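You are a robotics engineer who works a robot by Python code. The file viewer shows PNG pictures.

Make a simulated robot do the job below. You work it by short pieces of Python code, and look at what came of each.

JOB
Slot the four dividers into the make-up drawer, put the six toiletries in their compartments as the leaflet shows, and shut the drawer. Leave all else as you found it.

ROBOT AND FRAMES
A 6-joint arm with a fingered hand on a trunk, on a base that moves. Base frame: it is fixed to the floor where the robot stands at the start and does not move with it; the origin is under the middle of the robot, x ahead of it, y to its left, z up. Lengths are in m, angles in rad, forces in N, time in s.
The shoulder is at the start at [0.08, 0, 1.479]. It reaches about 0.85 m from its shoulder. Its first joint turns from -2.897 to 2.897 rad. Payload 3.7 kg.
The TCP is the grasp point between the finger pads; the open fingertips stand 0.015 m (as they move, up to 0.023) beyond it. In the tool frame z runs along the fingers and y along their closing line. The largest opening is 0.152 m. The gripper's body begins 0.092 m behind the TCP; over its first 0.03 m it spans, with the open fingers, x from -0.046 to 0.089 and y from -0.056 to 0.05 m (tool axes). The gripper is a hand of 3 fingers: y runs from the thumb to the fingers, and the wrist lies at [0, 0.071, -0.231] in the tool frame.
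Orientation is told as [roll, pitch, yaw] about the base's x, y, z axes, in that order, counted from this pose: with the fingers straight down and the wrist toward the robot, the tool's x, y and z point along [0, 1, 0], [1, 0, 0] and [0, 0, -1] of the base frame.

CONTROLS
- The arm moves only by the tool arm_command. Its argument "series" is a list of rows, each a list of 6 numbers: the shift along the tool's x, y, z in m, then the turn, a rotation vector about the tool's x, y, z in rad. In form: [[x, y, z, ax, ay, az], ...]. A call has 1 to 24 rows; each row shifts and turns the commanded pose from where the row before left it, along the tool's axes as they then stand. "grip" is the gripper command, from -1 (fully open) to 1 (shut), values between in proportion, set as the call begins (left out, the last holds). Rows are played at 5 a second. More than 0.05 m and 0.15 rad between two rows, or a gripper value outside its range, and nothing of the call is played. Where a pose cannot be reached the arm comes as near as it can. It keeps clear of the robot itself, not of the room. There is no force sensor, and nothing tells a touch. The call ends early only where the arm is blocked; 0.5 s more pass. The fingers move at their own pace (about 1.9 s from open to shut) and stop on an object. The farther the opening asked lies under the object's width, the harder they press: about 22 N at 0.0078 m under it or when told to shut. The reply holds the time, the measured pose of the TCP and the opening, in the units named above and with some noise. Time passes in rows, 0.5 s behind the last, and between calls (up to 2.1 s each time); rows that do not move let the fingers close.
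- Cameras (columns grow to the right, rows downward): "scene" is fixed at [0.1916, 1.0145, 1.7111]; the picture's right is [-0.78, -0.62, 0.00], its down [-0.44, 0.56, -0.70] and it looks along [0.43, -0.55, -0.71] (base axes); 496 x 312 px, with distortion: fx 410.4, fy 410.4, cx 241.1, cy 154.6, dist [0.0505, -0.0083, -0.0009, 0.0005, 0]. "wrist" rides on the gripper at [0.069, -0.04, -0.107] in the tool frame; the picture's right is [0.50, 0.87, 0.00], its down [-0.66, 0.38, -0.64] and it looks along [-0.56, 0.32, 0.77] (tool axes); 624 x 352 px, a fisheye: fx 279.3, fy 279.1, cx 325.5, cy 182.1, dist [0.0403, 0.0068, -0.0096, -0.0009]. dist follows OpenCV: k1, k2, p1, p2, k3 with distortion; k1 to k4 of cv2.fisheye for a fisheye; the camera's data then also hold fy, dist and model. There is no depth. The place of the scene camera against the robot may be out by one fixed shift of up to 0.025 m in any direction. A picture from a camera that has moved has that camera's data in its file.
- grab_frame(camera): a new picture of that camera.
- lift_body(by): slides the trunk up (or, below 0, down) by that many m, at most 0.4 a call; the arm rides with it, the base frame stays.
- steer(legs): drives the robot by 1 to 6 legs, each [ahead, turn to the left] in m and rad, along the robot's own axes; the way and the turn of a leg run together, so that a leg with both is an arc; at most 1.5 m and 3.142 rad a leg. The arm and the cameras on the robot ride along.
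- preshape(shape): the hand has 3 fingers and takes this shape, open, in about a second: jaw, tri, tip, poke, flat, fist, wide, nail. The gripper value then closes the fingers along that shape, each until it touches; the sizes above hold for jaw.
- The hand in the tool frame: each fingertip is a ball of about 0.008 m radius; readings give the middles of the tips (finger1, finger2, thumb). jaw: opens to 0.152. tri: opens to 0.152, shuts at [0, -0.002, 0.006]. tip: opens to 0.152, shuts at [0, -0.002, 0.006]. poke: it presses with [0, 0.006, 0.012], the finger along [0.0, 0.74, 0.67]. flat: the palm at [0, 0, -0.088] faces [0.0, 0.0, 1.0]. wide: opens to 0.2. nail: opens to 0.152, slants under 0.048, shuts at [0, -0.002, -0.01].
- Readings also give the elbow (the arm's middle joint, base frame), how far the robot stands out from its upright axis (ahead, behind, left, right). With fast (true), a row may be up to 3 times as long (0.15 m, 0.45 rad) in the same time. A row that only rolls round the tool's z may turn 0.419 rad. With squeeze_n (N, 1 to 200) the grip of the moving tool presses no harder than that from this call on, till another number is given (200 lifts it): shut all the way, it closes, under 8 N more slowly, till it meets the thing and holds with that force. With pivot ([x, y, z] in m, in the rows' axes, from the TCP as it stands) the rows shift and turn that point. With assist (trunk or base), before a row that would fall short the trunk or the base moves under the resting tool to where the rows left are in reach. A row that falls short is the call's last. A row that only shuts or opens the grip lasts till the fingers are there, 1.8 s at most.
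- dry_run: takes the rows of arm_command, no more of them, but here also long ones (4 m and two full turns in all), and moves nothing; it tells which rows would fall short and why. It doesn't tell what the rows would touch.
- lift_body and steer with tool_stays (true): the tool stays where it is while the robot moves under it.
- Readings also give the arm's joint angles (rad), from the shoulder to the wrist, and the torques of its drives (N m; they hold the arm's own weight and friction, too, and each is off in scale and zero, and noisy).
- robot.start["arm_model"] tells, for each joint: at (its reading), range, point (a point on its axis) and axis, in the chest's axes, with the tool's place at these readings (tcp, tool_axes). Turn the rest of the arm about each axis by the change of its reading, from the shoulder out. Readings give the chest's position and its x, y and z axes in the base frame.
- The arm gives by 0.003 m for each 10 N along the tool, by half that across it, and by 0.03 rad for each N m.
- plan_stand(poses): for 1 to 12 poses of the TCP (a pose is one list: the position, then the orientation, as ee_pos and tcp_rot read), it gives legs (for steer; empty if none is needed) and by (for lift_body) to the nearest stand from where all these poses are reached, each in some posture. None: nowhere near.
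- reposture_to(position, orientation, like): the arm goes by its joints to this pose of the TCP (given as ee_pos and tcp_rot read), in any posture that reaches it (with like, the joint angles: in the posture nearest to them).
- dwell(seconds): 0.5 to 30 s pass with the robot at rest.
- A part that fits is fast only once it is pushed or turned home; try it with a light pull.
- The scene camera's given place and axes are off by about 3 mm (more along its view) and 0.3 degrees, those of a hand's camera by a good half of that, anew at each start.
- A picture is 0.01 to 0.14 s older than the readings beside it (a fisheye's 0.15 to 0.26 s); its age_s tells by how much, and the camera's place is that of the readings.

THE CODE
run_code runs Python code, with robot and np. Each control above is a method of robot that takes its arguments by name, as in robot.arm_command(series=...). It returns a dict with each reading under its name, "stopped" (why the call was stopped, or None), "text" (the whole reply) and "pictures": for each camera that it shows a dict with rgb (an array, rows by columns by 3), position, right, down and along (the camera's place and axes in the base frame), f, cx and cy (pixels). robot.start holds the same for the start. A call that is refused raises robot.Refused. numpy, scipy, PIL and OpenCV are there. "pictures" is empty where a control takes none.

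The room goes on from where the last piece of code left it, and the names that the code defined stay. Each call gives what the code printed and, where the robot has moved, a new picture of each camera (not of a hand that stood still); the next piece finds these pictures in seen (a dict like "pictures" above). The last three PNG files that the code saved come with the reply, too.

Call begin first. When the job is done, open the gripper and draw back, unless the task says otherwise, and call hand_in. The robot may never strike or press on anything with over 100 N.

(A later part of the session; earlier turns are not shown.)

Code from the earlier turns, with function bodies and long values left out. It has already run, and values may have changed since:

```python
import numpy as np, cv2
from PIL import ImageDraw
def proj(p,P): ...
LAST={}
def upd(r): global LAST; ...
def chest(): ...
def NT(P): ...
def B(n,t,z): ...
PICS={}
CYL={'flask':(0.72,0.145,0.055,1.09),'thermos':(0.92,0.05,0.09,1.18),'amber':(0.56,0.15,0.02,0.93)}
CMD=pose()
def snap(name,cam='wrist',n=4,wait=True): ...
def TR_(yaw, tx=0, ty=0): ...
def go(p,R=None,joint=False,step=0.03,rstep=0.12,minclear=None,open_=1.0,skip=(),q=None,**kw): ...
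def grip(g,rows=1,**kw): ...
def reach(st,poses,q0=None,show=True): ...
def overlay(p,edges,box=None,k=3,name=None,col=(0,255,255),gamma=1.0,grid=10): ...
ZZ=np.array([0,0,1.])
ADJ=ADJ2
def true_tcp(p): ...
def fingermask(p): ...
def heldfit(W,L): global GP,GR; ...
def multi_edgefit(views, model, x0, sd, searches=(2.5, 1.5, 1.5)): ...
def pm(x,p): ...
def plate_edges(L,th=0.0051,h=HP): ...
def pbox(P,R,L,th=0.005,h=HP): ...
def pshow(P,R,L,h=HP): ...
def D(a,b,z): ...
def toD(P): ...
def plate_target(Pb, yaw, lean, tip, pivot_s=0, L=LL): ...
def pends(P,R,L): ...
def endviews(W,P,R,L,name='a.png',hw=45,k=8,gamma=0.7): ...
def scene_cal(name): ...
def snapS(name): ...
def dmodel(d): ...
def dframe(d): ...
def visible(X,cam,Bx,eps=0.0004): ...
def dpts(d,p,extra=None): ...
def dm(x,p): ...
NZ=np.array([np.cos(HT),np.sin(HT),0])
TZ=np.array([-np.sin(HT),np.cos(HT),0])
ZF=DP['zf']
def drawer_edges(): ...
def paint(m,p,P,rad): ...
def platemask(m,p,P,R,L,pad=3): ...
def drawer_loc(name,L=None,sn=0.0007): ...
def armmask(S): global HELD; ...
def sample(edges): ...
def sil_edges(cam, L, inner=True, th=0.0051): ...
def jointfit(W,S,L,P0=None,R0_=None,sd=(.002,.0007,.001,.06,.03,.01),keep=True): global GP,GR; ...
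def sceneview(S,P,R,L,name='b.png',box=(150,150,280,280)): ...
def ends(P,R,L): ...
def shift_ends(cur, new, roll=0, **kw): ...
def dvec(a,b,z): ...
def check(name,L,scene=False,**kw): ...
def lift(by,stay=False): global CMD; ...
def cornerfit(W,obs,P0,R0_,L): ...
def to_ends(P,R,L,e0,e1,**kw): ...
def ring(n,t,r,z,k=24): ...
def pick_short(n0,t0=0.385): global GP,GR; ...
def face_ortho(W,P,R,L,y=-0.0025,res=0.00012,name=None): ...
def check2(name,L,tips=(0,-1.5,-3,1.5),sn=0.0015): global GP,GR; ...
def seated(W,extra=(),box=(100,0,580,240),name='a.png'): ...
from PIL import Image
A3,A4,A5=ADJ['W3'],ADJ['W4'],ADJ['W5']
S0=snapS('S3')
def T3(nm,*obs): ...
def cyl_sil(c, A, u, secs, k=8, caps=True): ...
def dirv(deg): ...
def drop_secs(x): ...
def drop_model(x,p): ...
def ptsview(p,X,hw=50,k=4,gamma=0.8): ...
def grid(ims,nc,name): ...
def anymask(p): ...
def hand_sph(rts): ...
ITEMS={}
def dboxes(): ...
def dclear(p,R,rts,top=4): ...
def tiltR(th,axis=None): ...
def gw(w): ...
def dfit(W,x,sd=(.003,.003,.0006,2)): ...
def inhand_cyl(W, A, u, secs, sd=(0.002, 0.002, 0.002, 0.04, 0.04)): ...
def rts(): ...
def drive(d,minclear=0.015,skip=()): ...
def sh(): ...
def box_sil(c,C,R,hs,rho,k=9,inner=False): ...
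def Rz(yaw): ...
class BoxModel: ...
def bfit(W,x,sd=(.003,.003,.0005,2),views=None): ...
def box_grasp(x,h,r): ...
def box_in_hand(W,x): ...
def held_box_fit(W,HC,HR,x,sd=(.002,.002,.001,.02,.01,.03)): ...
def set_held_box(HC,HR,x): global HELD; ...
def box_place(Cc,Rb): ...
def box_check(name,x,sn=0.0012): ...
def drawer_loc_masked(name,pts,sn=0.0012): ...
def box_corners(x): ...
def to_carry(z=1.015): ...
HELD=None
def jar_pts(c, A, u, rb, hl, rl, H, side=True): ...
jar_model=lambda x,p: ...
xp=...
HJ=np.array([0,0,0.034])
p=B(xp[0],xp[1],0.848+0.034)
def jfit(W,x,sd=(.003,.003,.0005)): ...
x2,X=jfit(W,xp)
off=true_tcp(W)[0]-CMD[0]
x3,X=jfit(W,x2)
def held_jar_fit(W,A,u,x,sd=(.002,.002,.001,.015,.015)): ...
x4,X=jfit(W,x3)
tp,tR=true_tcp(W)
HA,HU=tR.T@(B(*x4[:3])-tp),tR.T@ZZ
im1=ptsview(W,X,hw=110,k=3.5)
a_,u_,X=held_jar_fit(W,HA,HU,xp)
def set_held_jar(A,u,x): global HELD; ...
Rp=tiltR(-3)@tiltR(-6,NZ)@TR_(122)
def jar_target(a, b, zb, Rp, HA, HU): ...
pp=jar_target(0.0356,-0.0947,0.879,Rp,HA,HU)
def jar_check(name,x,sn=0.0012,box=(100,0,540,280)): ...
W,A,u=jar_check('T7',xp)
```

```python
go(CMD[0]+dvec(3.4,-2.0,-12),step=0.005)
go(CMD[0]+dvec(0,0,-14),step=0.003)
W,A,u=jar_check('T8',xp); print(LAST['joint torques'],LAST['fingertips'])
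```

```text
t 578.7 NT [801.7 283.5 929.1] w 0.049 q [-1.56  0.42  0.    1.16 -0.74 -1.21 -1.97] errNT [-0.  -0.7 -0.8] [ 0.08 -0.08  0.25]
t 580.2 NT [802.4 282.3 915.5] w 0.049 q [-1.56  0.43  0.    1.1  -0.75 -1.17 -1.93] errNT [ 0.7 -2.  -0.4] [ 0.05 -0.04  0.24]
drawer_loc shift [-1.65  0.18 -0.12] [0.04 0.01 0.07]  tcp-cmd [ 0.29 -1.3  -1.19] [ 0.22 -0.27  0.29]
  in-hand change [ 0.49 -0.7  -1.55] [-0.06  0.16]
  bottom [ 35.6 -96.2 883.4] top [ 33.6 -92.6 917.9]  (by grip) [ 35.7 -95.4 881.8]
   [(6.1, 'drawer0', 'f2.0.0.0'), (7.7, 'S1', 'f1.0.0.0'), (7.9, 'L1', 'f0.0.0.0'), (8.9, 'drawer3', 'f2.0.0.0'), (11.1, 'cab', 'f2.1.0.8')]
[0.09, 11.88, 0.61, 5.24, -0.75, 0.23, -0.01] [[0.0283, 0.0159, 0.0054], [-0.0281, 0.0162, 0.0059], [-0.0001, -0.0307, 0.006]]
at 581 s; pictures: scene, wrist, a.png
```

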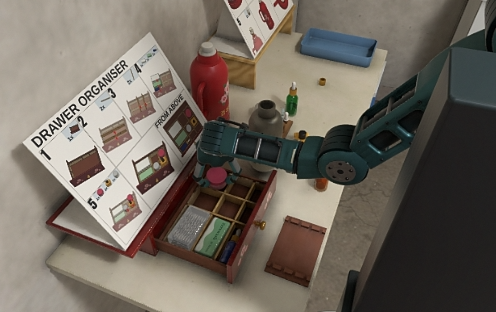

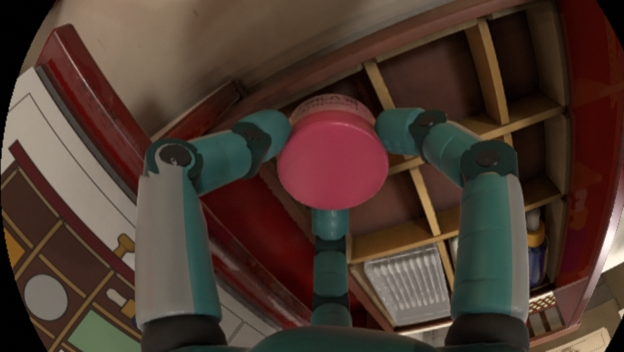

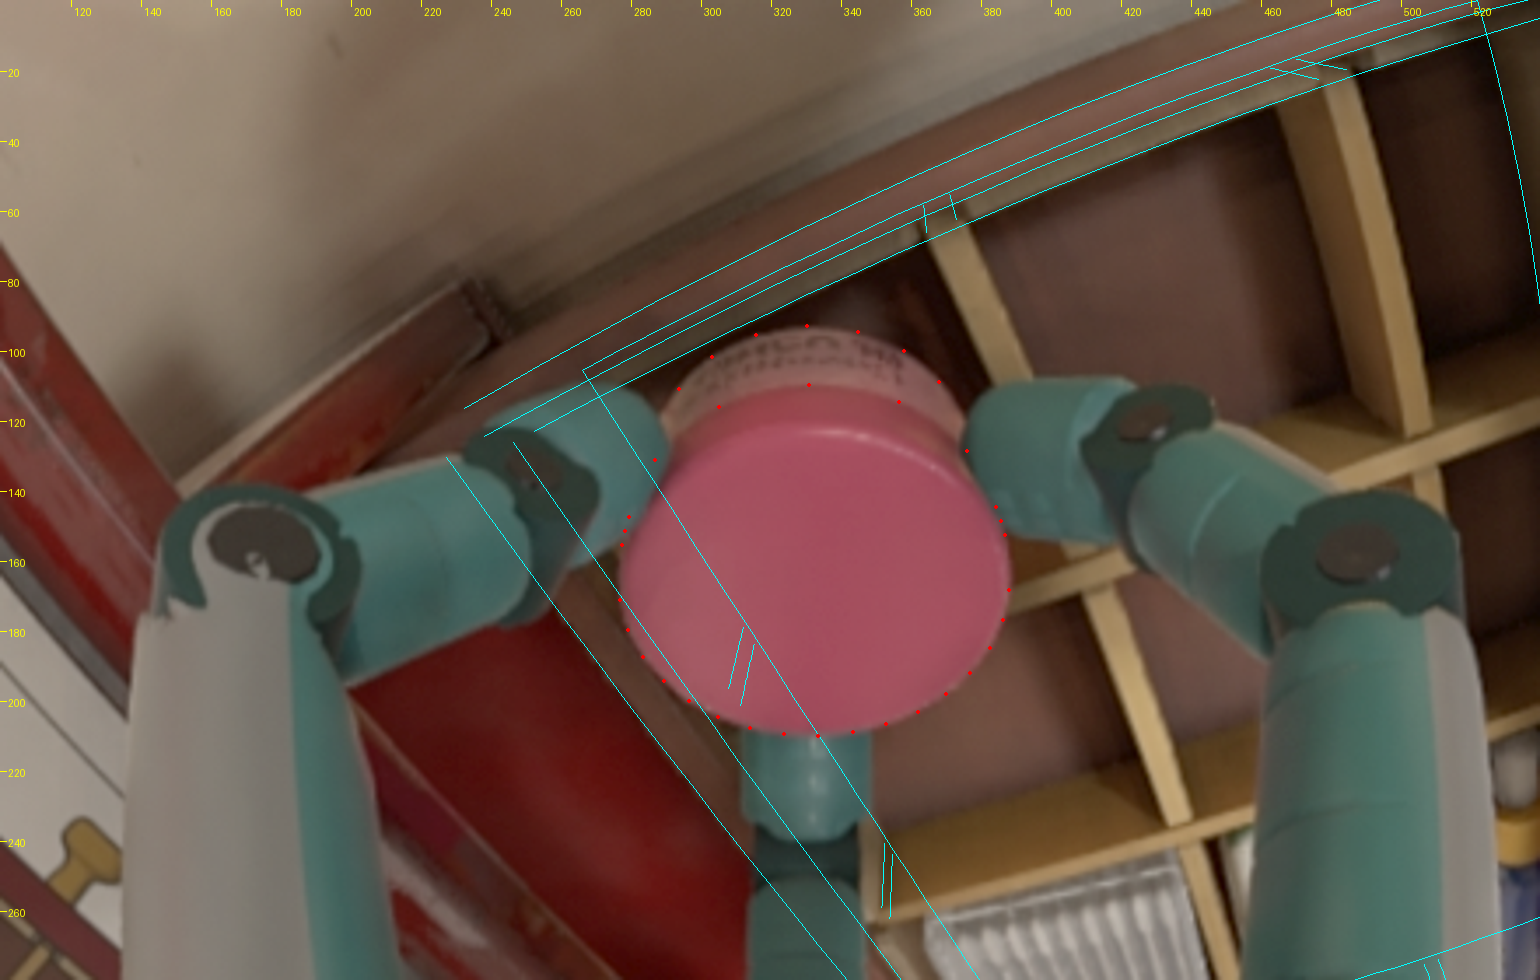

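```python
go(CMD[0]+dvec(0,0.2,-4),step=0.0015); print(LAST['joint torques'],LAST['fingertips'])
grip(gw(0.052),rows=3); grip(gw(0.057),rows=3); HELD=None
go(CMD[0]+dvec(-2,2,18),step=0.005)
go(CMD[0]+dvec(-10,10,20),step=0.01)
snap('T9'); xp2=np.r_[NT(D(0.0356,-0.0947,ZF)),xp[3:]]
W=drawer_loc_masked('T9',[B(*xp2[:3])+ZZ*s+0.027*dirv(a) for s in(0,0.035) for a in range(0,360,30)])
m=lambda y,p: tuple(v[:17] for v in jar_model(np.r_[y,xp[3:]],p)); y=multi_edgefit([(W,fingermask(W))],m,xp2[:3],[.003,.003,.003],searches=(6,4,3,2,1.5)); print(toD(B(*y)))
ptsview(W,m(y,W)[0],hw=130,k=4).save('a.png')
```

```text
t 581.8 NT [801.7 283.1 910.3] w 0.049 q [-1.56  0.44  0.    1.08 -0.76 -1.15 -1.92] errNT [ 0.  -1.4 -1.6] [ 0.08 -0.08  0.25]
[0.04, 12.02, 0.97, 5.29, -0.71, 0.21, -0.02] [[0.0283, 0.0159, 0.0054], [-0.0281, 0.0162, 0.0059], [-0.0001, -0.0307, 0.006]]
grip 0.3157894736842105 w 0.0517 [[0.0282, 0.017, 0.0062], [-0.0298, 0.0166, 0.0056], [0.0006, -0.0334, 0.0063]] None
grip 0.25 w 0.0576 [[0.0305, 0.0182, 0.0062], [-0.0317, 0.0186, 0.0067], [0.0001, -0.0368, 0.0065]] None
t 584.8 NT [800.4 284.5 928.6] w 0.0575 q [-1.56  0.42  0.    1.17 -0.74 -1.22 -1.97] errNT [ 0.7 -1.9 -1.3] [ 0.08 -0.08  0.25]
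t 585.7 NT [790.5 295.2 949.7] w 0.0575 q [-1.59  0.38  0.    1.31 -0.73 -1.31 -2.02] errNT [ 0.8 -1.3 -0.2] [ 0.08 -0.08  0.25]
drawer_loc shift [-0.25  0.38 -0.23] [-0.1   0.01  0.07]  tcp-cmd [ 0.41  0.46 -1.74] [ 0.17 -0.16  0.33]
[ 0.0344 -0.0919  0.8664]
at 586 s; pictures: scene, wrist, a.png
```

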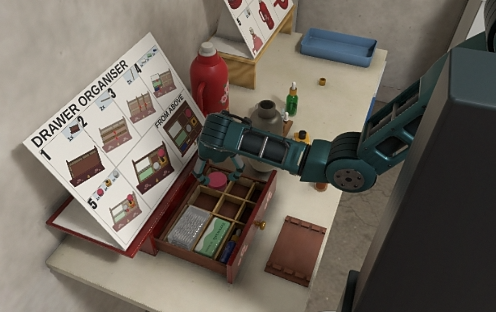

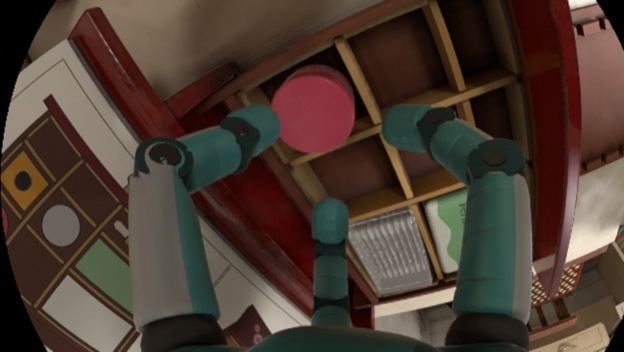

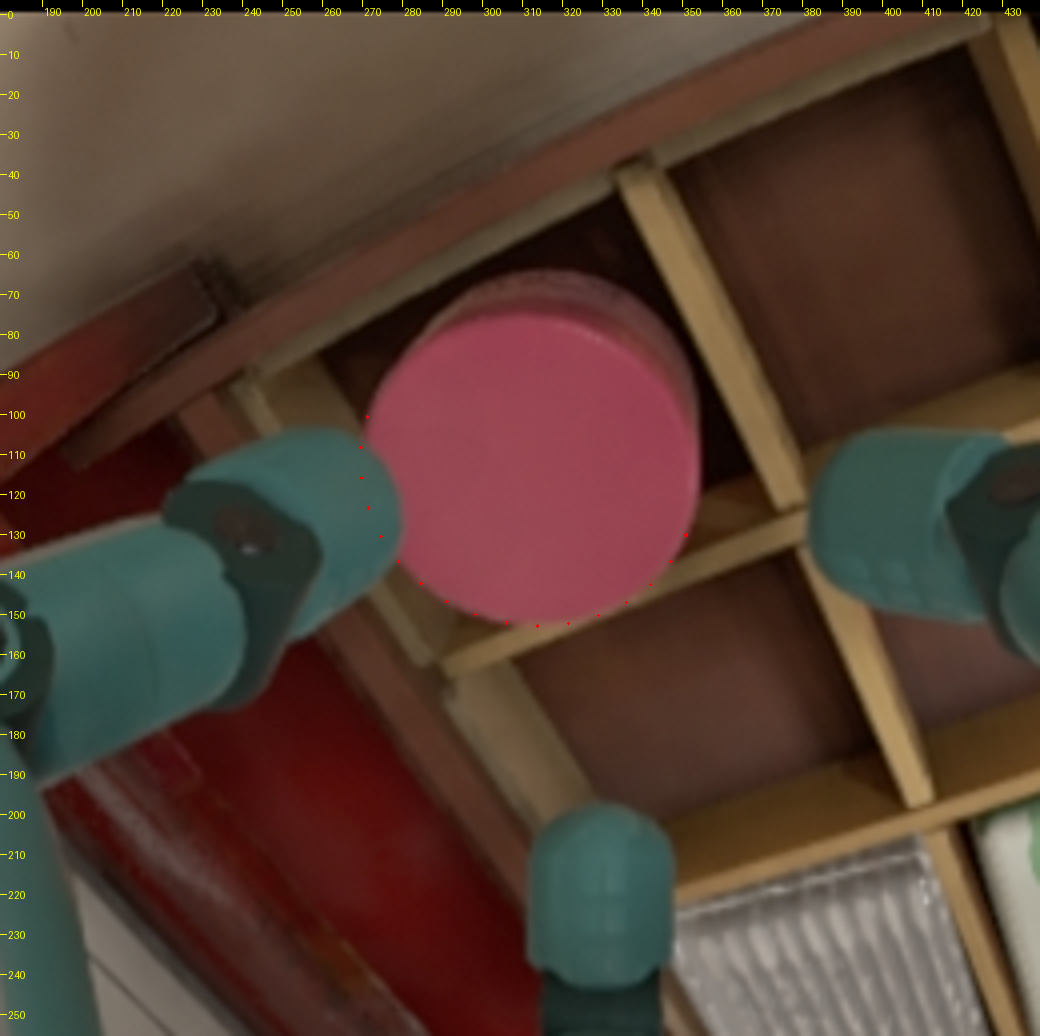

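```python
ITEMS['pink']=np.array([0.008,0.061,-0.119,-0.065,ZF,0.902])
def leaf_img(p,tr=(0.17,0.36),sr=(0.0,0.17),res=0.00025):
    ts=np.arange(tr[1],tr[0],-res); ss=np.arange(sr[1],sr[0],-res); Tt,Ss=np.meshgrid(ts,ss); z=0.956+Ss*0.866; n=0.8922+0.578*(z-1)
    P=n[...,None]*NZ+Tt[...,None]*TZ+z[...,None]*ZZ; uv=proj(p,P.reshape(-1,3)).reshape(*Tt.shape,2).astype(np.float32)
    return Image.fromarray(cv2.remap(p['rgb'],uv[...,0],uv[...,1],cv2.INTER_CUBIC))
grid([leaf_img(p) for p in (PICS['T9'],ADJ['W2'])],2,'a.png')
vs=[(p_,anymask(p_)) for p_ in (A4,A5,A3,S0,PICS['Q1'],PICS['R2'],PICS['T0'],PICS['Q0'],PICS['R1'])]
m=BoxModel(); xf=multi_edgefit(vs,m,np.array([0.6414,0.0295,0.848,113.6,0.0475,0.042,0.037,0.002]),[.002,.002,.0005,2,.002,.002,.002,.001],searches=(3,2,1.5)); print(np.round(xf,4))
grid([ptsview(p_,m(xf,p_)[0],hw=hw,k=190/hw) for (p_,_),hw in zip(vs,(35,30,28,16,40,45,35,35,45))],4,'b.png')
```

```text
[  0.6416   0.0297   0.8486 114.5473   0.0468   0.0411   0.0375   0.0026]
at 586 s; pictures: a.png, b.png
```

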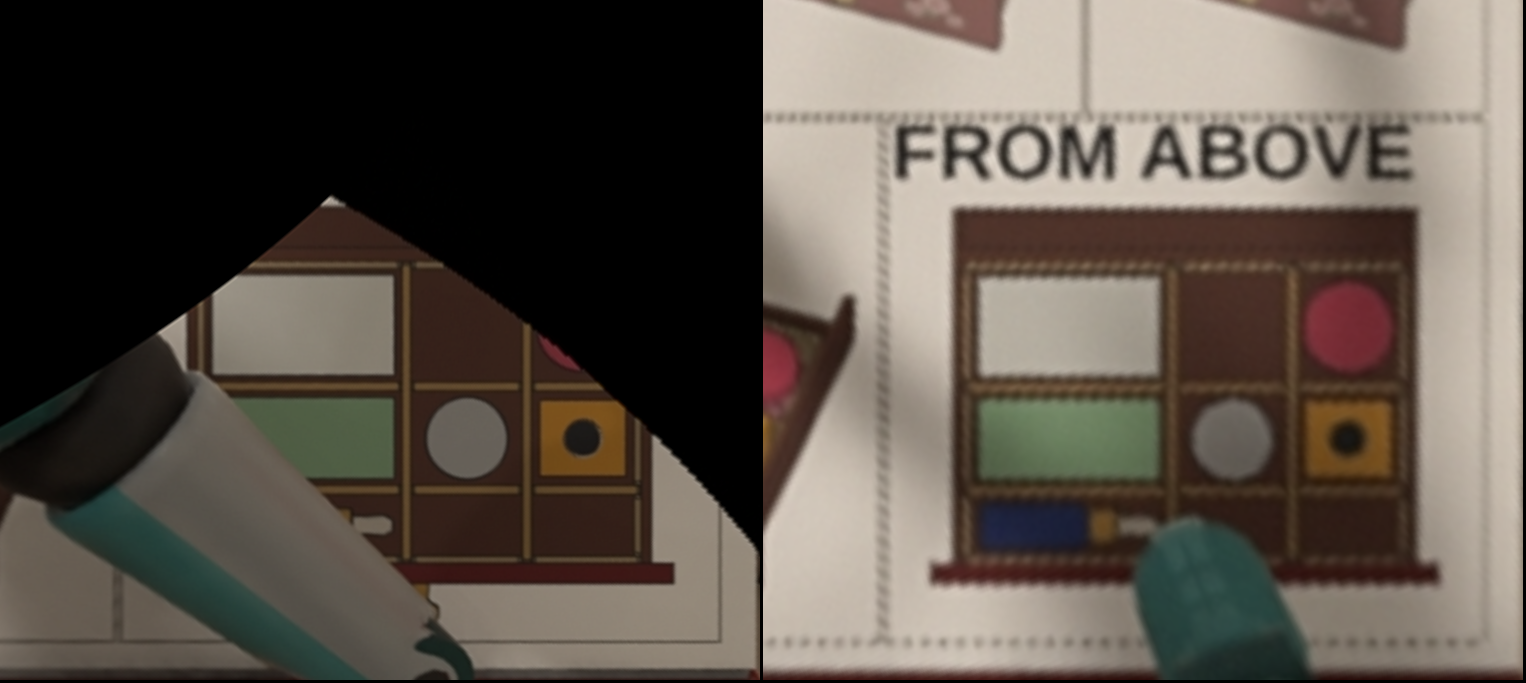

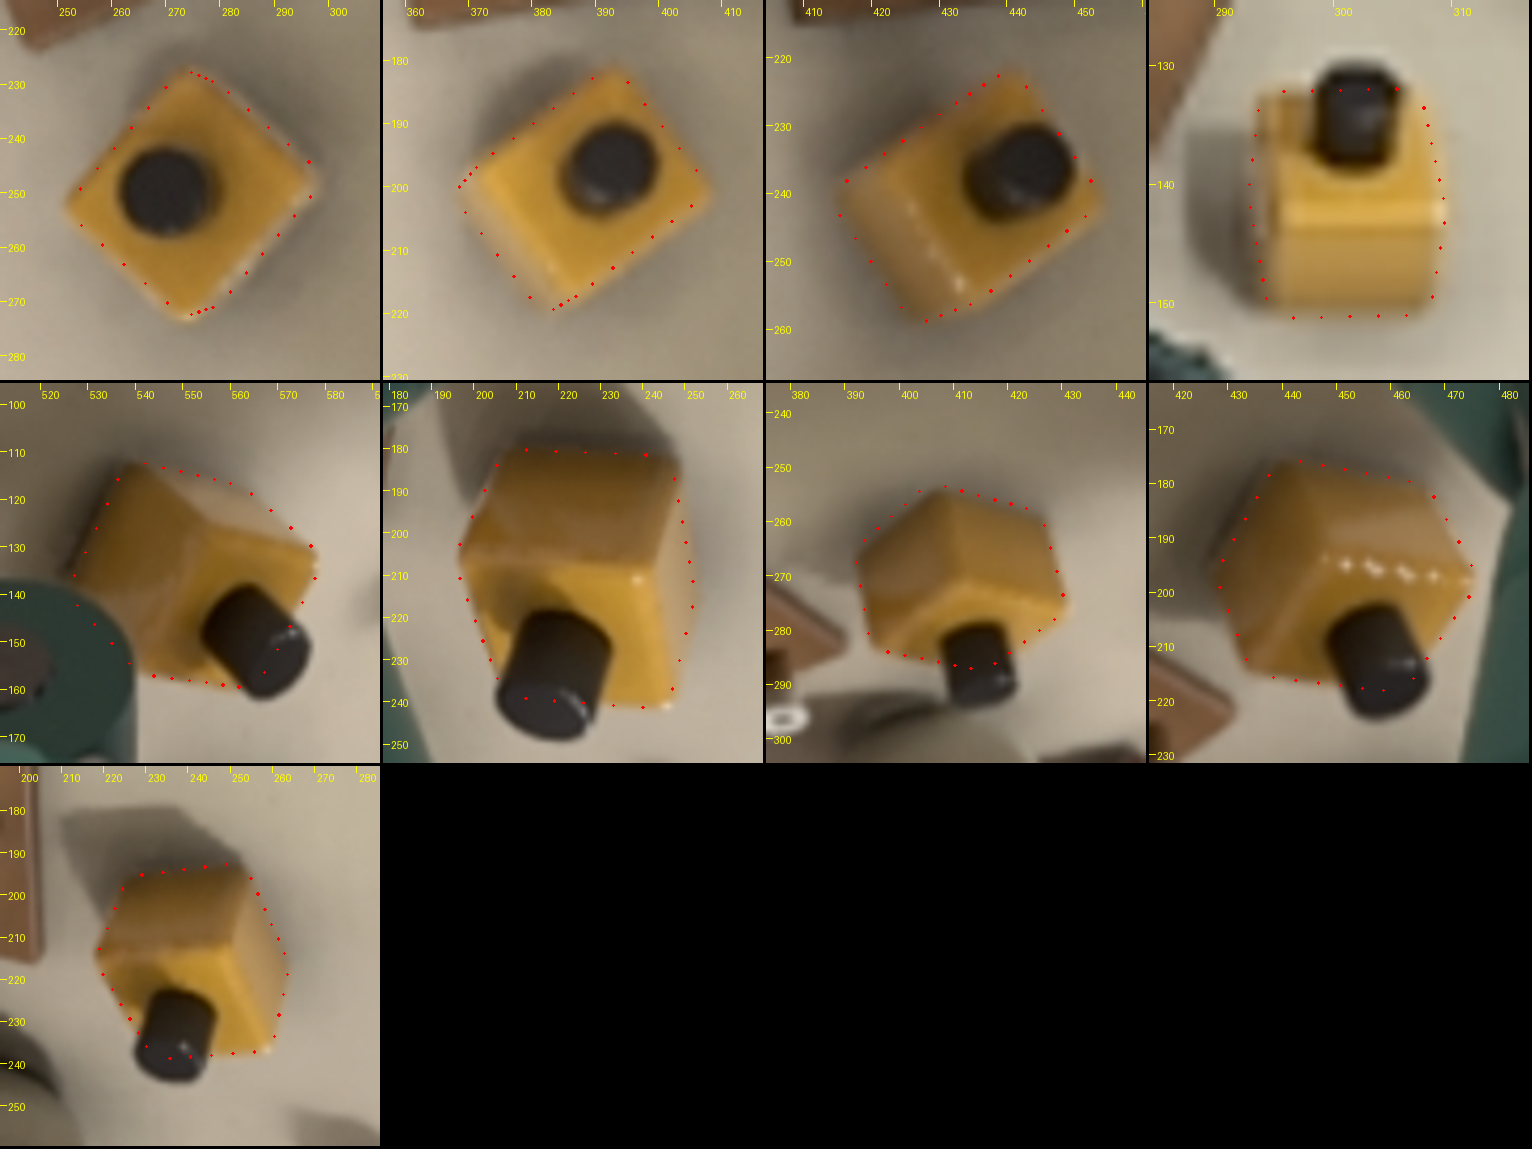

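```python
print(sh()); reach(chest(),[('pick',B(0.6416,0.0297,0.903),TR_(104.5)),('pickh',B(0.62,0.03,1.0),TR_(104.5)),('via',B(0.545,0.15,1.035),TR_(100)),('via2',B(0.58,0.30,1.03),TR_(110)),('placeh',B(0.72,0.30,1.0),TR_(85)),('placeh2',B(0.738,0.2815,0.97),TR_(80)),('place',B(0.738,0.2815,0.92),TR_(80))])
go(B(0.76,0.325,1.0),TR_(122),step=0.02,minclear=0.012)
go(B(0.70,0.36,1.015),minclear=0.012)
to_carry()
grip(gw(0.04))
go(B(0.56,0.05,1.015),TR_(104.5),minclear=0.015)
go(B(0.62,0.02,0.99),TR_(104.5),minclear=0.015); snap('U2')
go(B(0.6416,0.0297,0.945),TR_(104.5),minclear=0.012,skip=('perf',)); snap('U3')
def cap_pts(c,A,r,h0,h1):
    d=c-A; dp=d*[1,1,0]; L=np.linalg.norm(dp); e1=dp/L; e2=np.cross(ZZ,e1); X=[];Dv=[]
    for s,angs,rr in ((h1-0.0005,np.pi+np.linspace(-1.4,1.4,9),r-0.0003),(h0,np.linspace(-1.1,1.1,7),r)):
        for a in angs: X.append(A+ZZ*s+rr*(np.cos(a)*e1+np.sin(a)*e2)); Dv.append(-np.sin(a)*e1+np.cos(a)*e2)
    ca=r/L; sa=np.sqrt(1-ca**2)
    for sg in(-1,1):
        for s in np.linspace(h0+0.003,h1-0.003,4): X.append(A+ZZ*s+r*(ca*e1+sg*sa*e2)); Dv.append(ZZ)
    return np.array(X),np.array(Dv)
cm=lambda x,p: cap_pts(p['position'],B(x[0],x[1],0),*x[2:5])
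vs=[(p_,anymask(p_)) for p_ in (PICS['U2'],PICS['U3'],S0,PICS['Q1'],PICS['R2'],PICS['R1'])]
xc=multi_edgefit(vs,cm,np.array([0.6416,0.0297,0.0098,0.886,0.905]),[.002,.002,.001,.002,.002],searches=(3,2,1.5)); print(np.round(xc,4))
grid([ptsview(p_,cm(xc,p_)[0],hw=hw,k=250/hw) for (p_,_),hw in zip(vs,(55,75,16,40,45,45))],3,'a.png')
```

```text
[0.3188 0.3571 1.4764]
   pick (array([-0.83,  0.31,  0.  ,  1.28, -0.45, -1.04, -2.4 ]), np.float64(0.6))
   pickh (array([-0.8 ,  0.29,  0.  ,  1.69, -0.37, -1.38, -2.6 ]), np.float64(0.4))
   via (array([-0.96, -0.03,  0.  ,  2.25, -0.5 , -1.69, -2.51]), np.float64(0.31))
   via2 (array([-1.57, -0.08,  0.  ,  2.29, -0.7 , -1.88, -2.21]), np.float64(0.13))
   placeh (array([-1.57,  0.35,  0.  ,  1.59, -0.75, -1.93, -1.72]), np.float64(0.08))
   placeh2 (array([-1.52,  0.41,  0.  ,  1.38, -0.72, -1.84, -1.59]), np.float64(0.16))
   place (array([-1.52,  0.41,  0.  ,  1.19, -0.69, -1.7 , -1.46]), np.float64(0.31))
t 587.5 NT [760.1 325.7 999. ] w 0.0575 q [-1.6   0.34  0.    1.59 -0.61 -1.56 -2.17] errNT [ 0.1  0.7 -1. ] [ 0.01 -0.13 -0.11]
t 588.6 NT [ 699.1  358.7 1013.4] w 0.0575 q [-1.72  0.2   0.    1.86 -0.65 -1.73 -2.16] errNT [-1.  -1.3 -1.6] [-0.05 -0.03 -0.11]
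t 590.2 NT [ 578.9  330.5 1013.7] w 0.0576 q [-1.68 -0.14  0.    2.28 -0.64 -1.76 -2.23] errNT [-1.1  0.5 -1.3] [ 0.01 -0.13 -0.11]
t 591.8 NT [ 546.2  204.9 1014.2] w 0.0576 q [-1.15 -0.14  0.    2.27 -0.54 -1.65 -2.39] errNT [ 1.2 -1.9 -0.8] [ 0.22 -0.18  0.16]
grip 0.4736842105263158 w 0.0395 [[0.0214, 0.0118, 0.0034], [-0.0207, 0.0125, 0.004], [0.0004, -0.024, 0.005]] None
t 594.9 NT [ 558.9   48.  1013.2] w 0.0394 q [-0.71  0.14  0.    1.94 -0.31 -1.46 -2.71] errNT [-1.1 -2.  -1.8] [ 0.21 -0.12  0.37]
t 596.0 NT [620.   20.5 988.7] w 0.0394 q [-0.77  0.3   0.    1.62 -0.36 -1.32 -2.6 ] errNT [-0.1  0.5 -1.3] [ 0.21 -0.12  0.37]
t 597.4 NT [641.9  28.6 944.9] w 0.0394 q [-0.83  0.31  0.    1.43 -0.41 -1.18 -2.48] errNT [ 0.3 -1.1 -0.1] [ 0.2  -0.07  0.37]
[0.642  0.0299 0.0104 0.8863 0.9058]
at 598 s; pictures: scene, wrist, a.png
```

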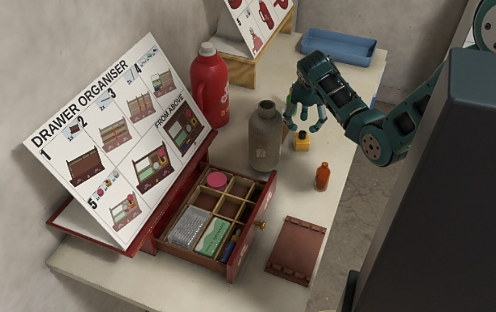

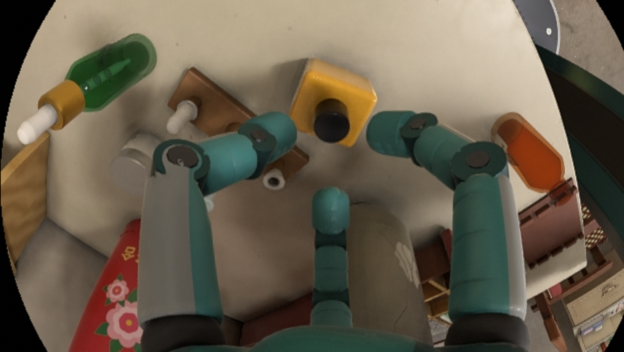

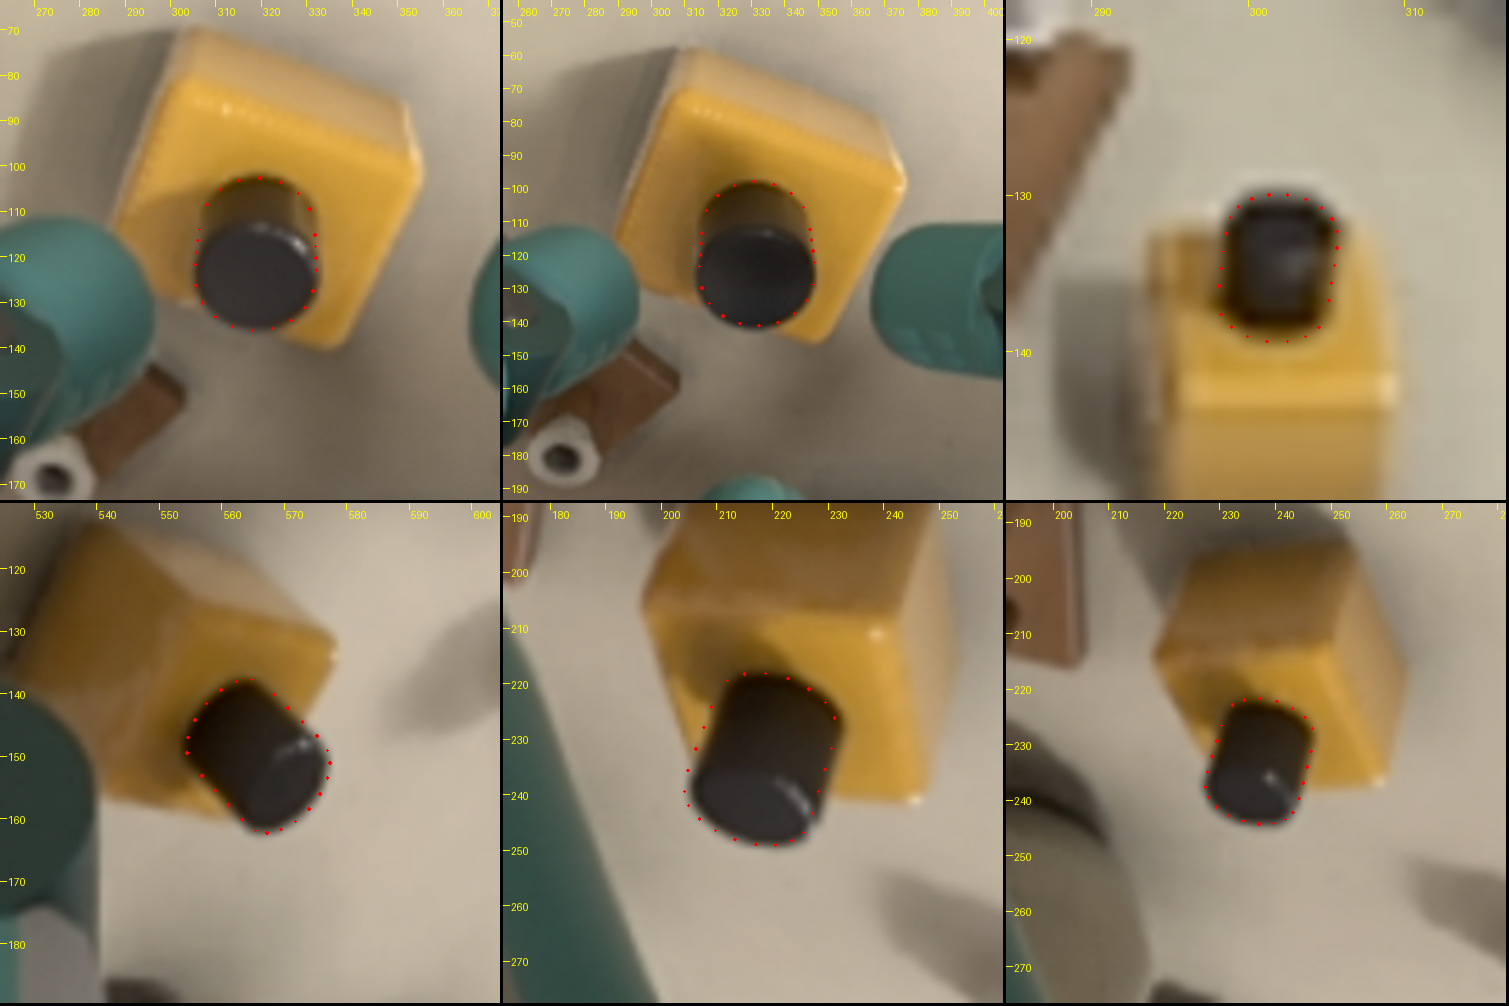

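```python
def capfit(W,x):
    m=lambda y,p: cm(np.r_[y,x[2:]],p); y=multi_edgefit([(W,fingermask(W))],m,x[:2],[.003,.003],searches=(4,3,2,1.5)); return np.r_[y,x[2:]],m(y,W)[0]
grip(gw(0.033))
go(B(0.642,0.030,0.925),step=0.01,minclear=0.008,skip=('perf',))
W=snap('U4'); x2,X=capfit(W,xc); off=true_tcp(W)[0]-CMD[0]; print(x2,NT(off))
go(B(x2[0],x2[1],0.9045)-off*[1,1,0.6],step=0.006,minclear=0.005,skip=('perf',))
W=snap('U5'); x3,X=capfit(W,x2); tp,tR=true_tcp(W); print(tR.T@(B(x3[0],x3[1],x3[4])-tp)*1000); im1=ptsview(W,X,hw=100,k=3.5)
d_=B(x3[0],x3[1],0)-tp*[1,1,0]
if np.linalg.norm(d_)>0.001: go(CMD[0]+d_*0.8,step=0.002)
grip(gw(0.022),rows=3,squeeze_n=18)
grip(gw(0.009),rows=5)
W=snap('U6'); xf2,X=bfit(W,xf); print(np.round(xf2[:4],4)); HC,HR=box_in_hand(W,xf2); print(HC)
grid([im1,ptsview(W,X,hw=100,k=3.5)],2,'a.png')
```

```text
grip 0.5657894736842105 w 0.033 [[0.02, 0.0109, 0.007], [-0.0202, 0.0111, 0.0049], [-0.0002, -0.0235, 0.0055]] None
t 599.7 NT [642.   30.4 923. ] w 0.0332 q [-0.83  0.31  0.    1.36 -0.42 -1.11 -2.44] errNT [-0.1  0.4 -2. ] [ 0.21 -0.12  0.08]
[0.6421 0.0297 0.0104 0.8863 0.9058] [ 0.001  -0.0008 -0.0017]
t 601.4 NT [641.1  30.4 903.8] w 0.0332 q [-0.83  0.31  0.    1.28 -0.44 -1.04 -2.41] errNT [ 0.  -0.2 -1.7] [ 0.1  -0.15  0.14]
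[ 0.5786 -0.2871 -2.7897]
grip 0.7105263157894737 w 0.0227 [[0.0148, 0.0074, 0.0051], [-0.0148, 0.0084, 0.0052], [-0.0001, -0.0181, 0.0052]] None
grip 0.881578947368421 w 0.0227 [[0.013, 0.0079, 0.0039], [-0.0139, 0.0076, 0.0033], [0.0007, -0.0166, 0.0055]] None
[  0.6419   0.0284   0.8488 113.5383]
[ 0.0003 -0.0013  0.0349]
at 605 s; pictures: scene, wrist, a.png
```

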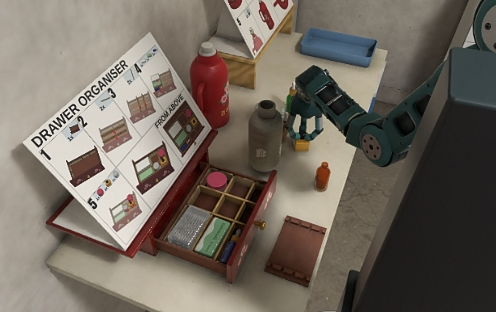

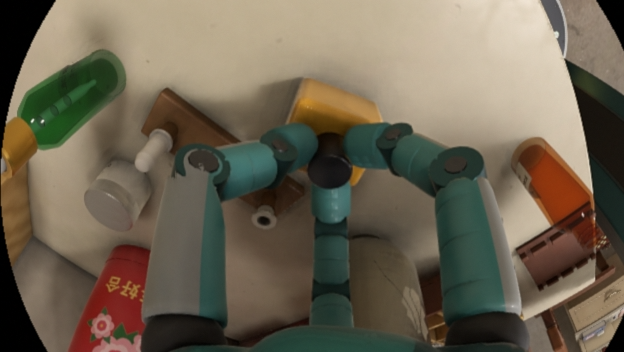

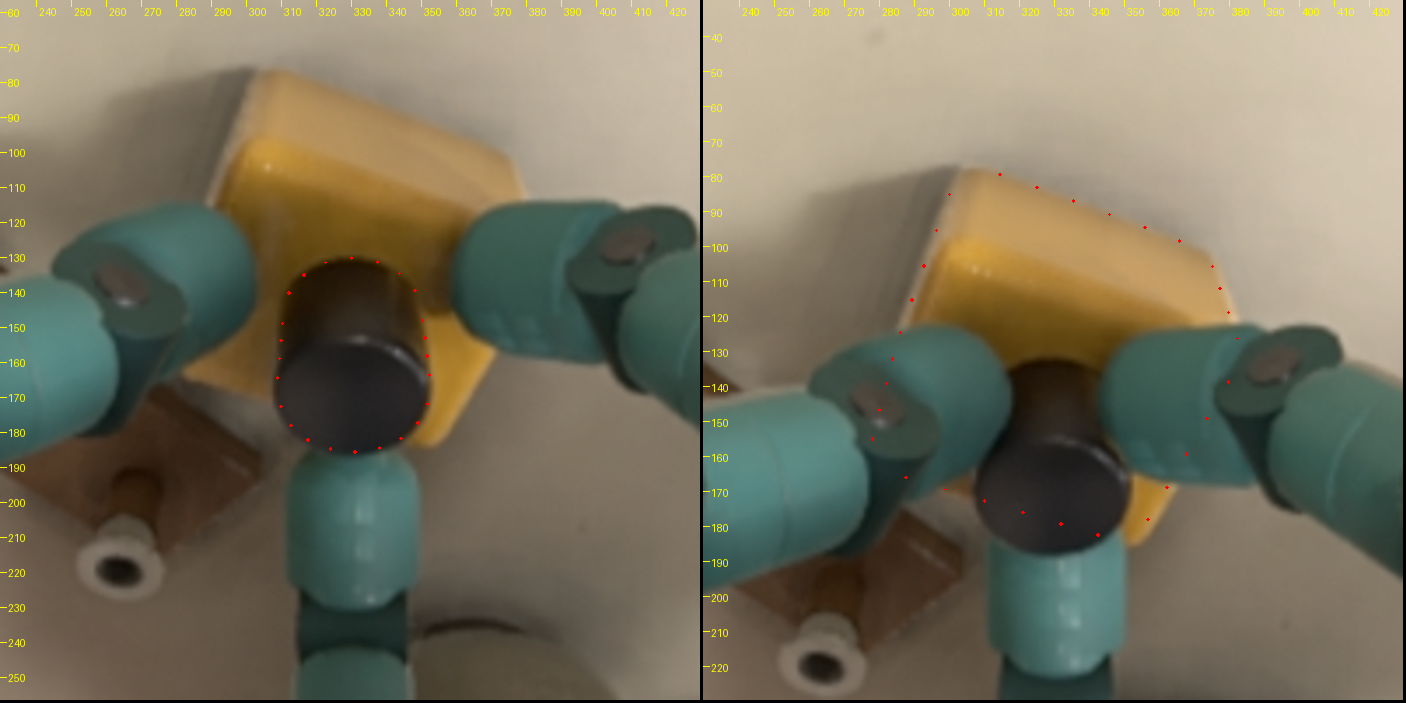

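```python
tq0=np.array(LAST['joint torques'])
go(CMD[0]+[0,0,0.010],step=0.002); upd(robot.dwell(seconds=1.0))
W=snap('U7'); c_,r_,X=held_box_fit(W,HC,HR,xf); print(LAST['fingertips'],LAST['gripper_width'],np.array(LAST['joint torques'])-tq0)
grid([overlay(PICS['U6'],[],(230,50,430,230),4),overlay(W,[],(230,50,430,230),4)],2,'a.png')
```

```text
t 606.7 NT [641.6  30.2 914.3] w 0.0227 q [-0.83  0.31  0.    1.32 -0.43 -1.08 -2.43] errNT [ 0.5 -0.4 -1.2] [ 0.22 -0.18  0.2 ]
  in-hand change [-0.45  0.56  1.12] [-0.22  0.14 -0.09]
[[0.013, 0.0079, 0.0039], [-0.0139, 0.0076, 0.0033], [0.0007, -0.0166, 0.0055]] 0.0227 [ 0.14 -0.16  0.06  0.07  0.01  0.04 -0.03]
at 608 s; pictures: scene, wrist, a.png
```

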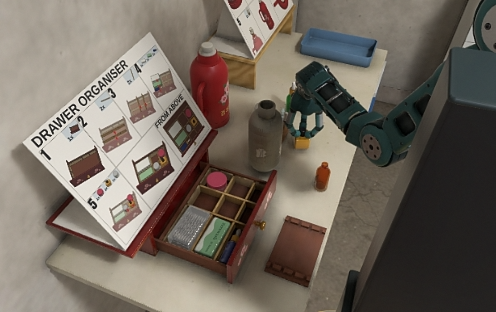

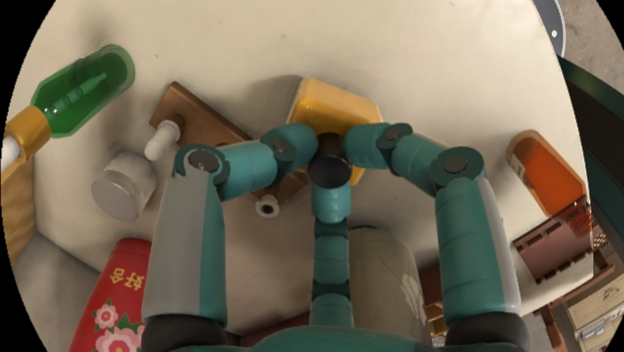

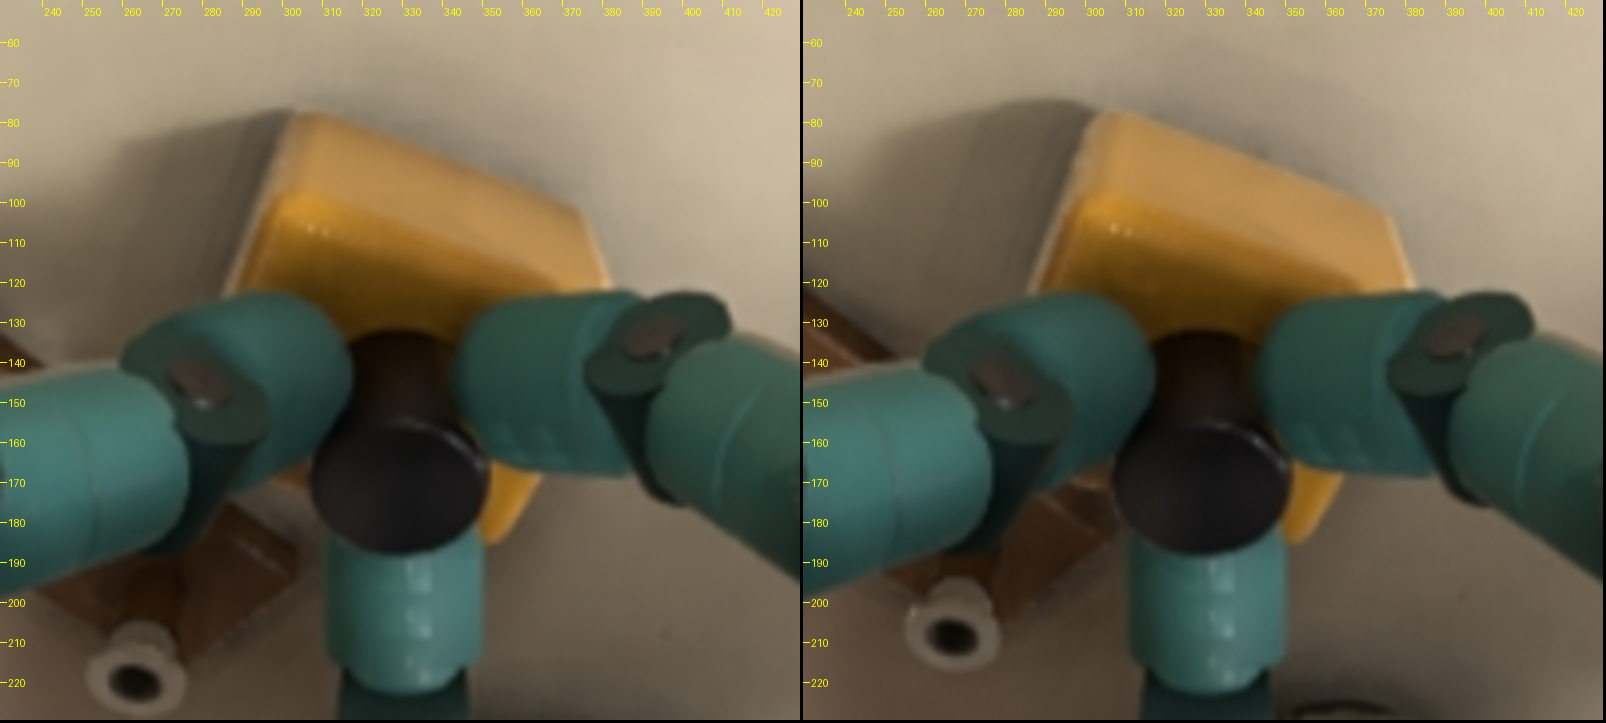

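```python
CYL.pop('perf'); set_held_box(HC,HR,xf)
go(B(0.635,0.027,0.96),step=0.015)
go(B(0.56,0.05,1.035),TR_(102),step=0.02,minclear=0.012)
go(B(0.55,0.17,1.035),TR_(102),step=0.02,minclear=0.012)
go(B(0.58,0.30,1.033),TR_(112),step=0.02,minclear=0.012)
go(B(0.71,0.32,1.02),TR_(100),step=0.02,minclear=0.012)
pp,Rp=box_place(D(-0.0299,-0.0947,ZF+xf[6]/2),Rz(90)); print(NT(pp),dclear(pp,Rp,rts(),5),dclear(pp,Rp,0.022,5))
go(pp+[0,0,0.065]+dvec(0,8,0),Rp,step=0.015,minclear=0.012)
go(pp+[0,0,0.04],Rp,step=0.012)
W,C,R=box_check('U8',xf)
```

```text
t 609.5 NT [634.8  27.1 956.8] w 0.0225 q [-0.81  0.3   0.    1.5  -0.39 -1.23 -2.52] errNT [-0.3  0.1 -3.2] [ 0.12 -0.21  0.2 ]
t 611.2 NT [ 560.1   48.4 1032.7] w 0.0227 q [-0.72  0.18  0.    1.99 -0.34 -1.55 -2.69] errNT [ 0.2 -1.6 -2.3] [ 0.37 -0.1  -0.05]
t 613.1 NT [ 550.2  169.6 1032.8] w 0.0224 q [-1.03 -0.05  0.    2.26 -0.51 -1.7  -2.48] errNT [ 0.2 -0.4 -2.2] [ 0.24 -0.01 -0.05]
t 615.0 NT [ 579.6  300.  1030.9] w 0.0226 q [-1.57 -0.09  0.    2.3  -0.68 -1.85 -2.23] errNT [-0.3 -0.  -2.1] [ 0.03 -0.24 -0.14]
t 617.0 NT [ 710.3  318.5 1017.6] w 0.0228 q [-1.61  0.3   0.    1.75 -0.73 -1.87 -1.95] errNT [ 0.3 -1.4 -2.4] [0.28 0.04 0.11]
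[0.7377 0.2828 0.9196] [(12.7, 'drawer0', 'f2.0.0.0'), (13.3, 'drawer2', 'f2.0.0.0'), (13.7, 'pink', 'f1.0.0.0'), (16.8, 'L1', 'f1.0.0.0'), (18.4, 'L2', 'f0.0.0.0')] [(9.0, 'pink', 'f1.0.0.0'), (9.1, 'drawer0', 'f2.0.0.0'), (10.9, 'drawer2', 'f2.0.0.0'), (15.2, 'L1', 'f1.0.0.0'), (16.2, 'L2', 'f0.0.0.0')]
t 618.5 NT [738.2 288.3 983.6] w 0.0229 q [-1.54  0.41  0.    1.44 -0.72 -1.87 -1.62] errNT [ 0.3 -2.5 -1. ] [-0.01 -0.27 -0.03]
t 619.6 NT [738.  282.  959.2] w 0.0232 q [-1.52  0.4   0.    1.35 -0.71 -1.79 -1.57] errNT [ 0.3 -0.8 -0.4] [ 0.05 -0.27  0.09]
drawer_loc shift [ 0.18 -0.8   0.05] [0.02 0.06 0.08]  tcp-cmd [ 0.43 -1.41 -1.8 ] [ 0.06 -0.17  0.16]
  in-hand change [-0.99 -0.11 -0.51] [-0.12 -0.01 -0.16]
  bottom corners [[-49.7, -73.6, 903.6], [-8.6, -73.6, 903.8], [-8.6, -120.5, 903.7], [-49.7, -120.5, 903.5]]
   [(25.2, 'flask', 'f2.2.0.0'), (44.0, 'pink', 'f1.0.0.0'), (45.5, 'drawer0', 'f2.0.0.0'), (48.8, 'drawer2', 'f2.0.0.0')]
at 620 s; pictures: scene, wrist, a.png
```

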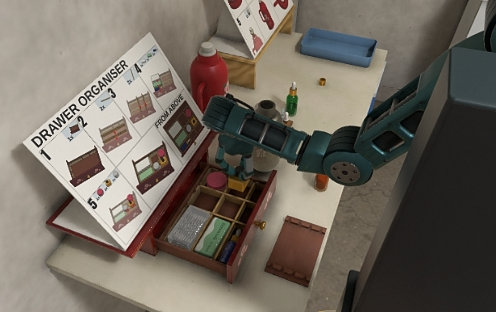

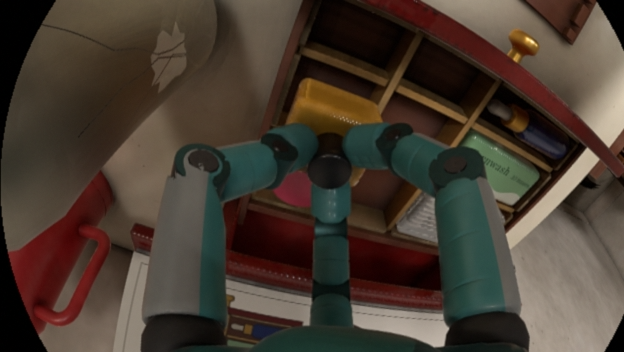

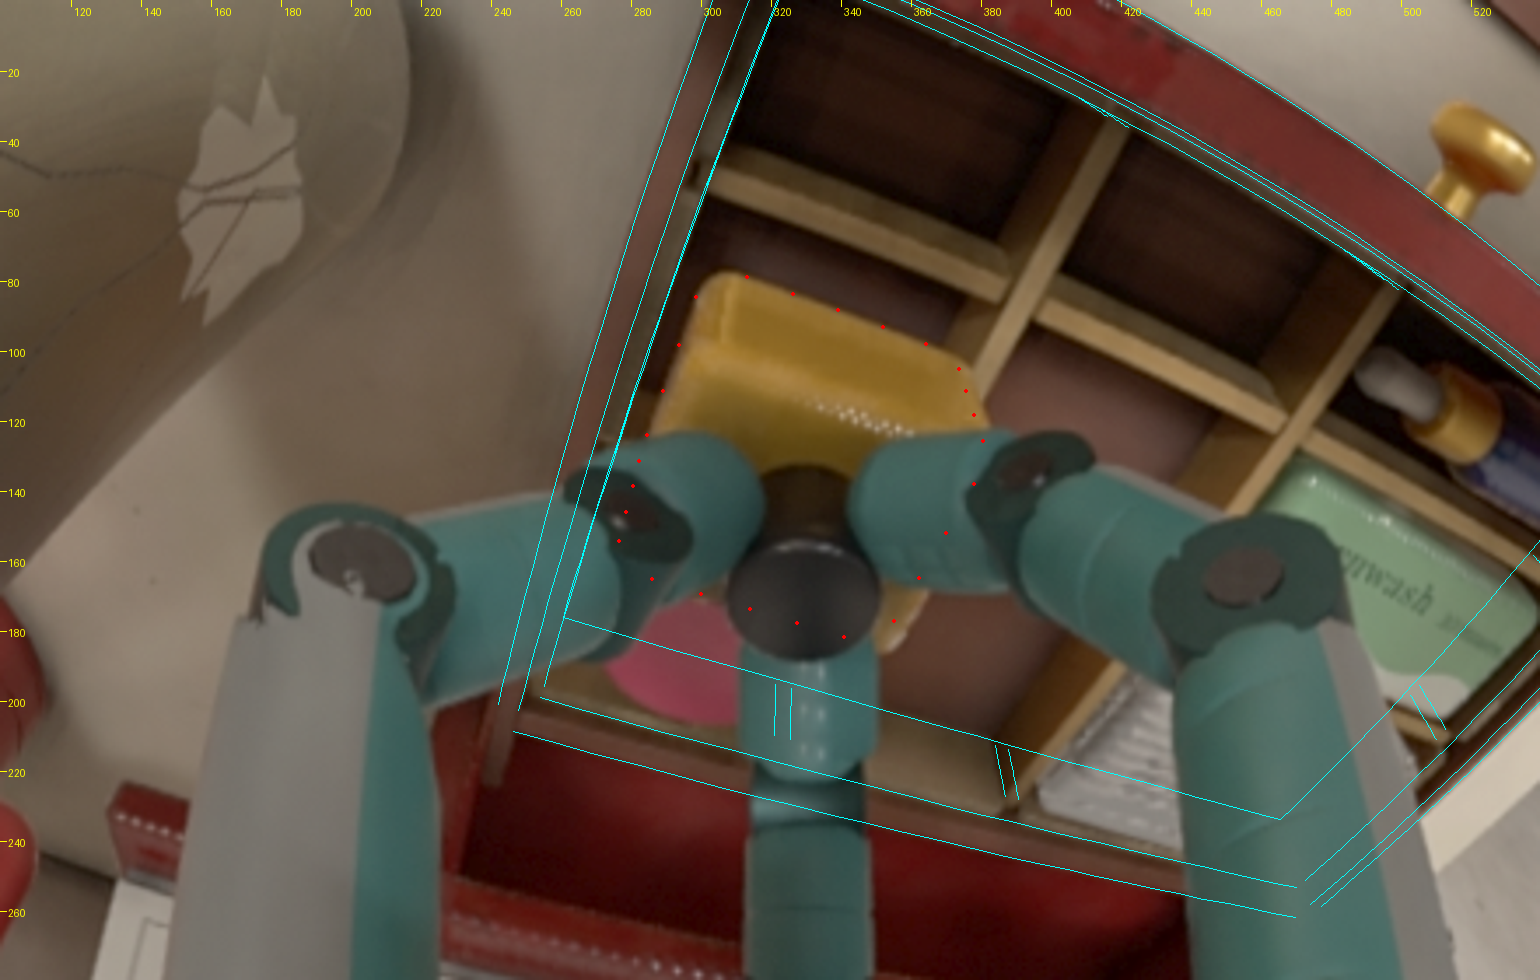

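```python
go(CMD[0]+dvec(-0.6,1.8,-12),step=0.006)
go(CMD[0]+dvec(0,0,-20),step=0.005)
W,C,R=box_check('U9',xf); zb=(C-R[:,2]*xf[6]/2)[2]; zb2=(true_tcp(W)[0]+true_tcp(W)[1]@HC)[2]-xf[6]/2; print(zb,zb2,LAST['joint torques'])
go(CMD[0]+[0,0,ZF-0.0003-zb2],step=0.0015); print(LAST['joint torques'],LAST['fingertips'])
grip(gw(0.024),rows=3); grip(gw(0.034),rows=3); HELD=None
go(CMD[0]+[0,0,0.035],step=0.008)
snap('U10'); xf3=np.r_[NT(D(-0.0299,-0.0947,ZF)),90,xf[4:]]
W=drawer_loc_masked('U10',box_corners(xf3)); xf3,X=bfit(W,xf3,sd=(.002,.002,.002,2)); print(toD(B(*xf3[:3])),xf3[3])
ptsview(W,X,hw=110,k=4.5).save('a.png')
```

```text
t 621.2 NT [737.1 284.7 946.6] w 0.0232 q [-1.52  0.4   0.    1.31 -0.7  -1.76 -1.54] errNT [-0.1  0.  -1. ] [ 0.05 -0.27  0.09]
t 622.5 NT [736.6 283.3 925.2] w 0.0231 q [-1.52  0.4   0.    1.23 -0.7  -1.7  -1.49] errNT [-0.6 -1.3 -2.4] [ 0.05 -0.27  0.09]
drawer_loc shift [-1.49 -1.95  1.04] [0.09 0.1  0.11]  tcp-cmd [ 0.61 -1.56 -2.45] [ 0.11 -0.28  0.16]
  in-hand change [-0.65  2.07  1.15] [-0.89  0.42 -0.31]
  bottom corners [[-51.9, -71.7, 872.1], [-10.8, -71.8, 873.0], [-10.9, -118.6, 873.2], [-52.0, -118.5, 872.4]]
   [(16.9, 'drawer0', 'f2.0.0.0'), (17.0, 'pink', 'f1.0.0.0'), (18.2, 'drawer2', 'f2.0.0.0'), (22.1, 'L1', 'f1.0.0.0')]
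0.8726535972351108 0.8715110715092639 [0.03, 11.97, 1.08, 4.85, -0.73, -0.05, 0.02]
t 624.3 NT [737.4 284.3 919.7] w 0.0233 q [-1.52  0.4   0.    1.2  -0.69 -1.68 -1.47] errNT [ 0.2 -0.3 -2.1] [ 0.05 -0.27  0.09]
[0.26, 11.72, 0.73, 4.54, -0.7, -0.02, 0.02] [[0.013, 0.0079, 0.0039], [-0.0139, 0.0076, 0.0033], [0.0, -0.0163, 0.004]]
grip 0.6842105263157894 w 0.0254 [[0.0148, 0.0092, 0.0051], [-0.0147, 0.0087, 0.0047], [0.0001, -0.0175, 0.005]] None
grip 0.5526315789473684 w 0.034 [[0.02, 0.0131, 0.0061], [-0.021, 0.0125, 0.0058], [0.0005, -0.0248, 0.0052]] None
t 628.0 NT [738.2 283.9 955. ] w 0.0344 q [-1.52  0.4   0.    1.34 -0.71 -1.79 -1.56] errNT [ 0.9 -0.7 -1.8] [ 0.04 -0.33  0.09]
drawer_loc shift [ 0.56 -1.07  0.91] [0.05 0.05 0.13]  tcp-cmd [ 0.85 -0.82 -2.34] [ 0.08 -0.28  0.21]
[-0.0323 -0.0955  0.8718] 89.76152943829118
at 628 s; pictures: scene, wrist, a.png
```

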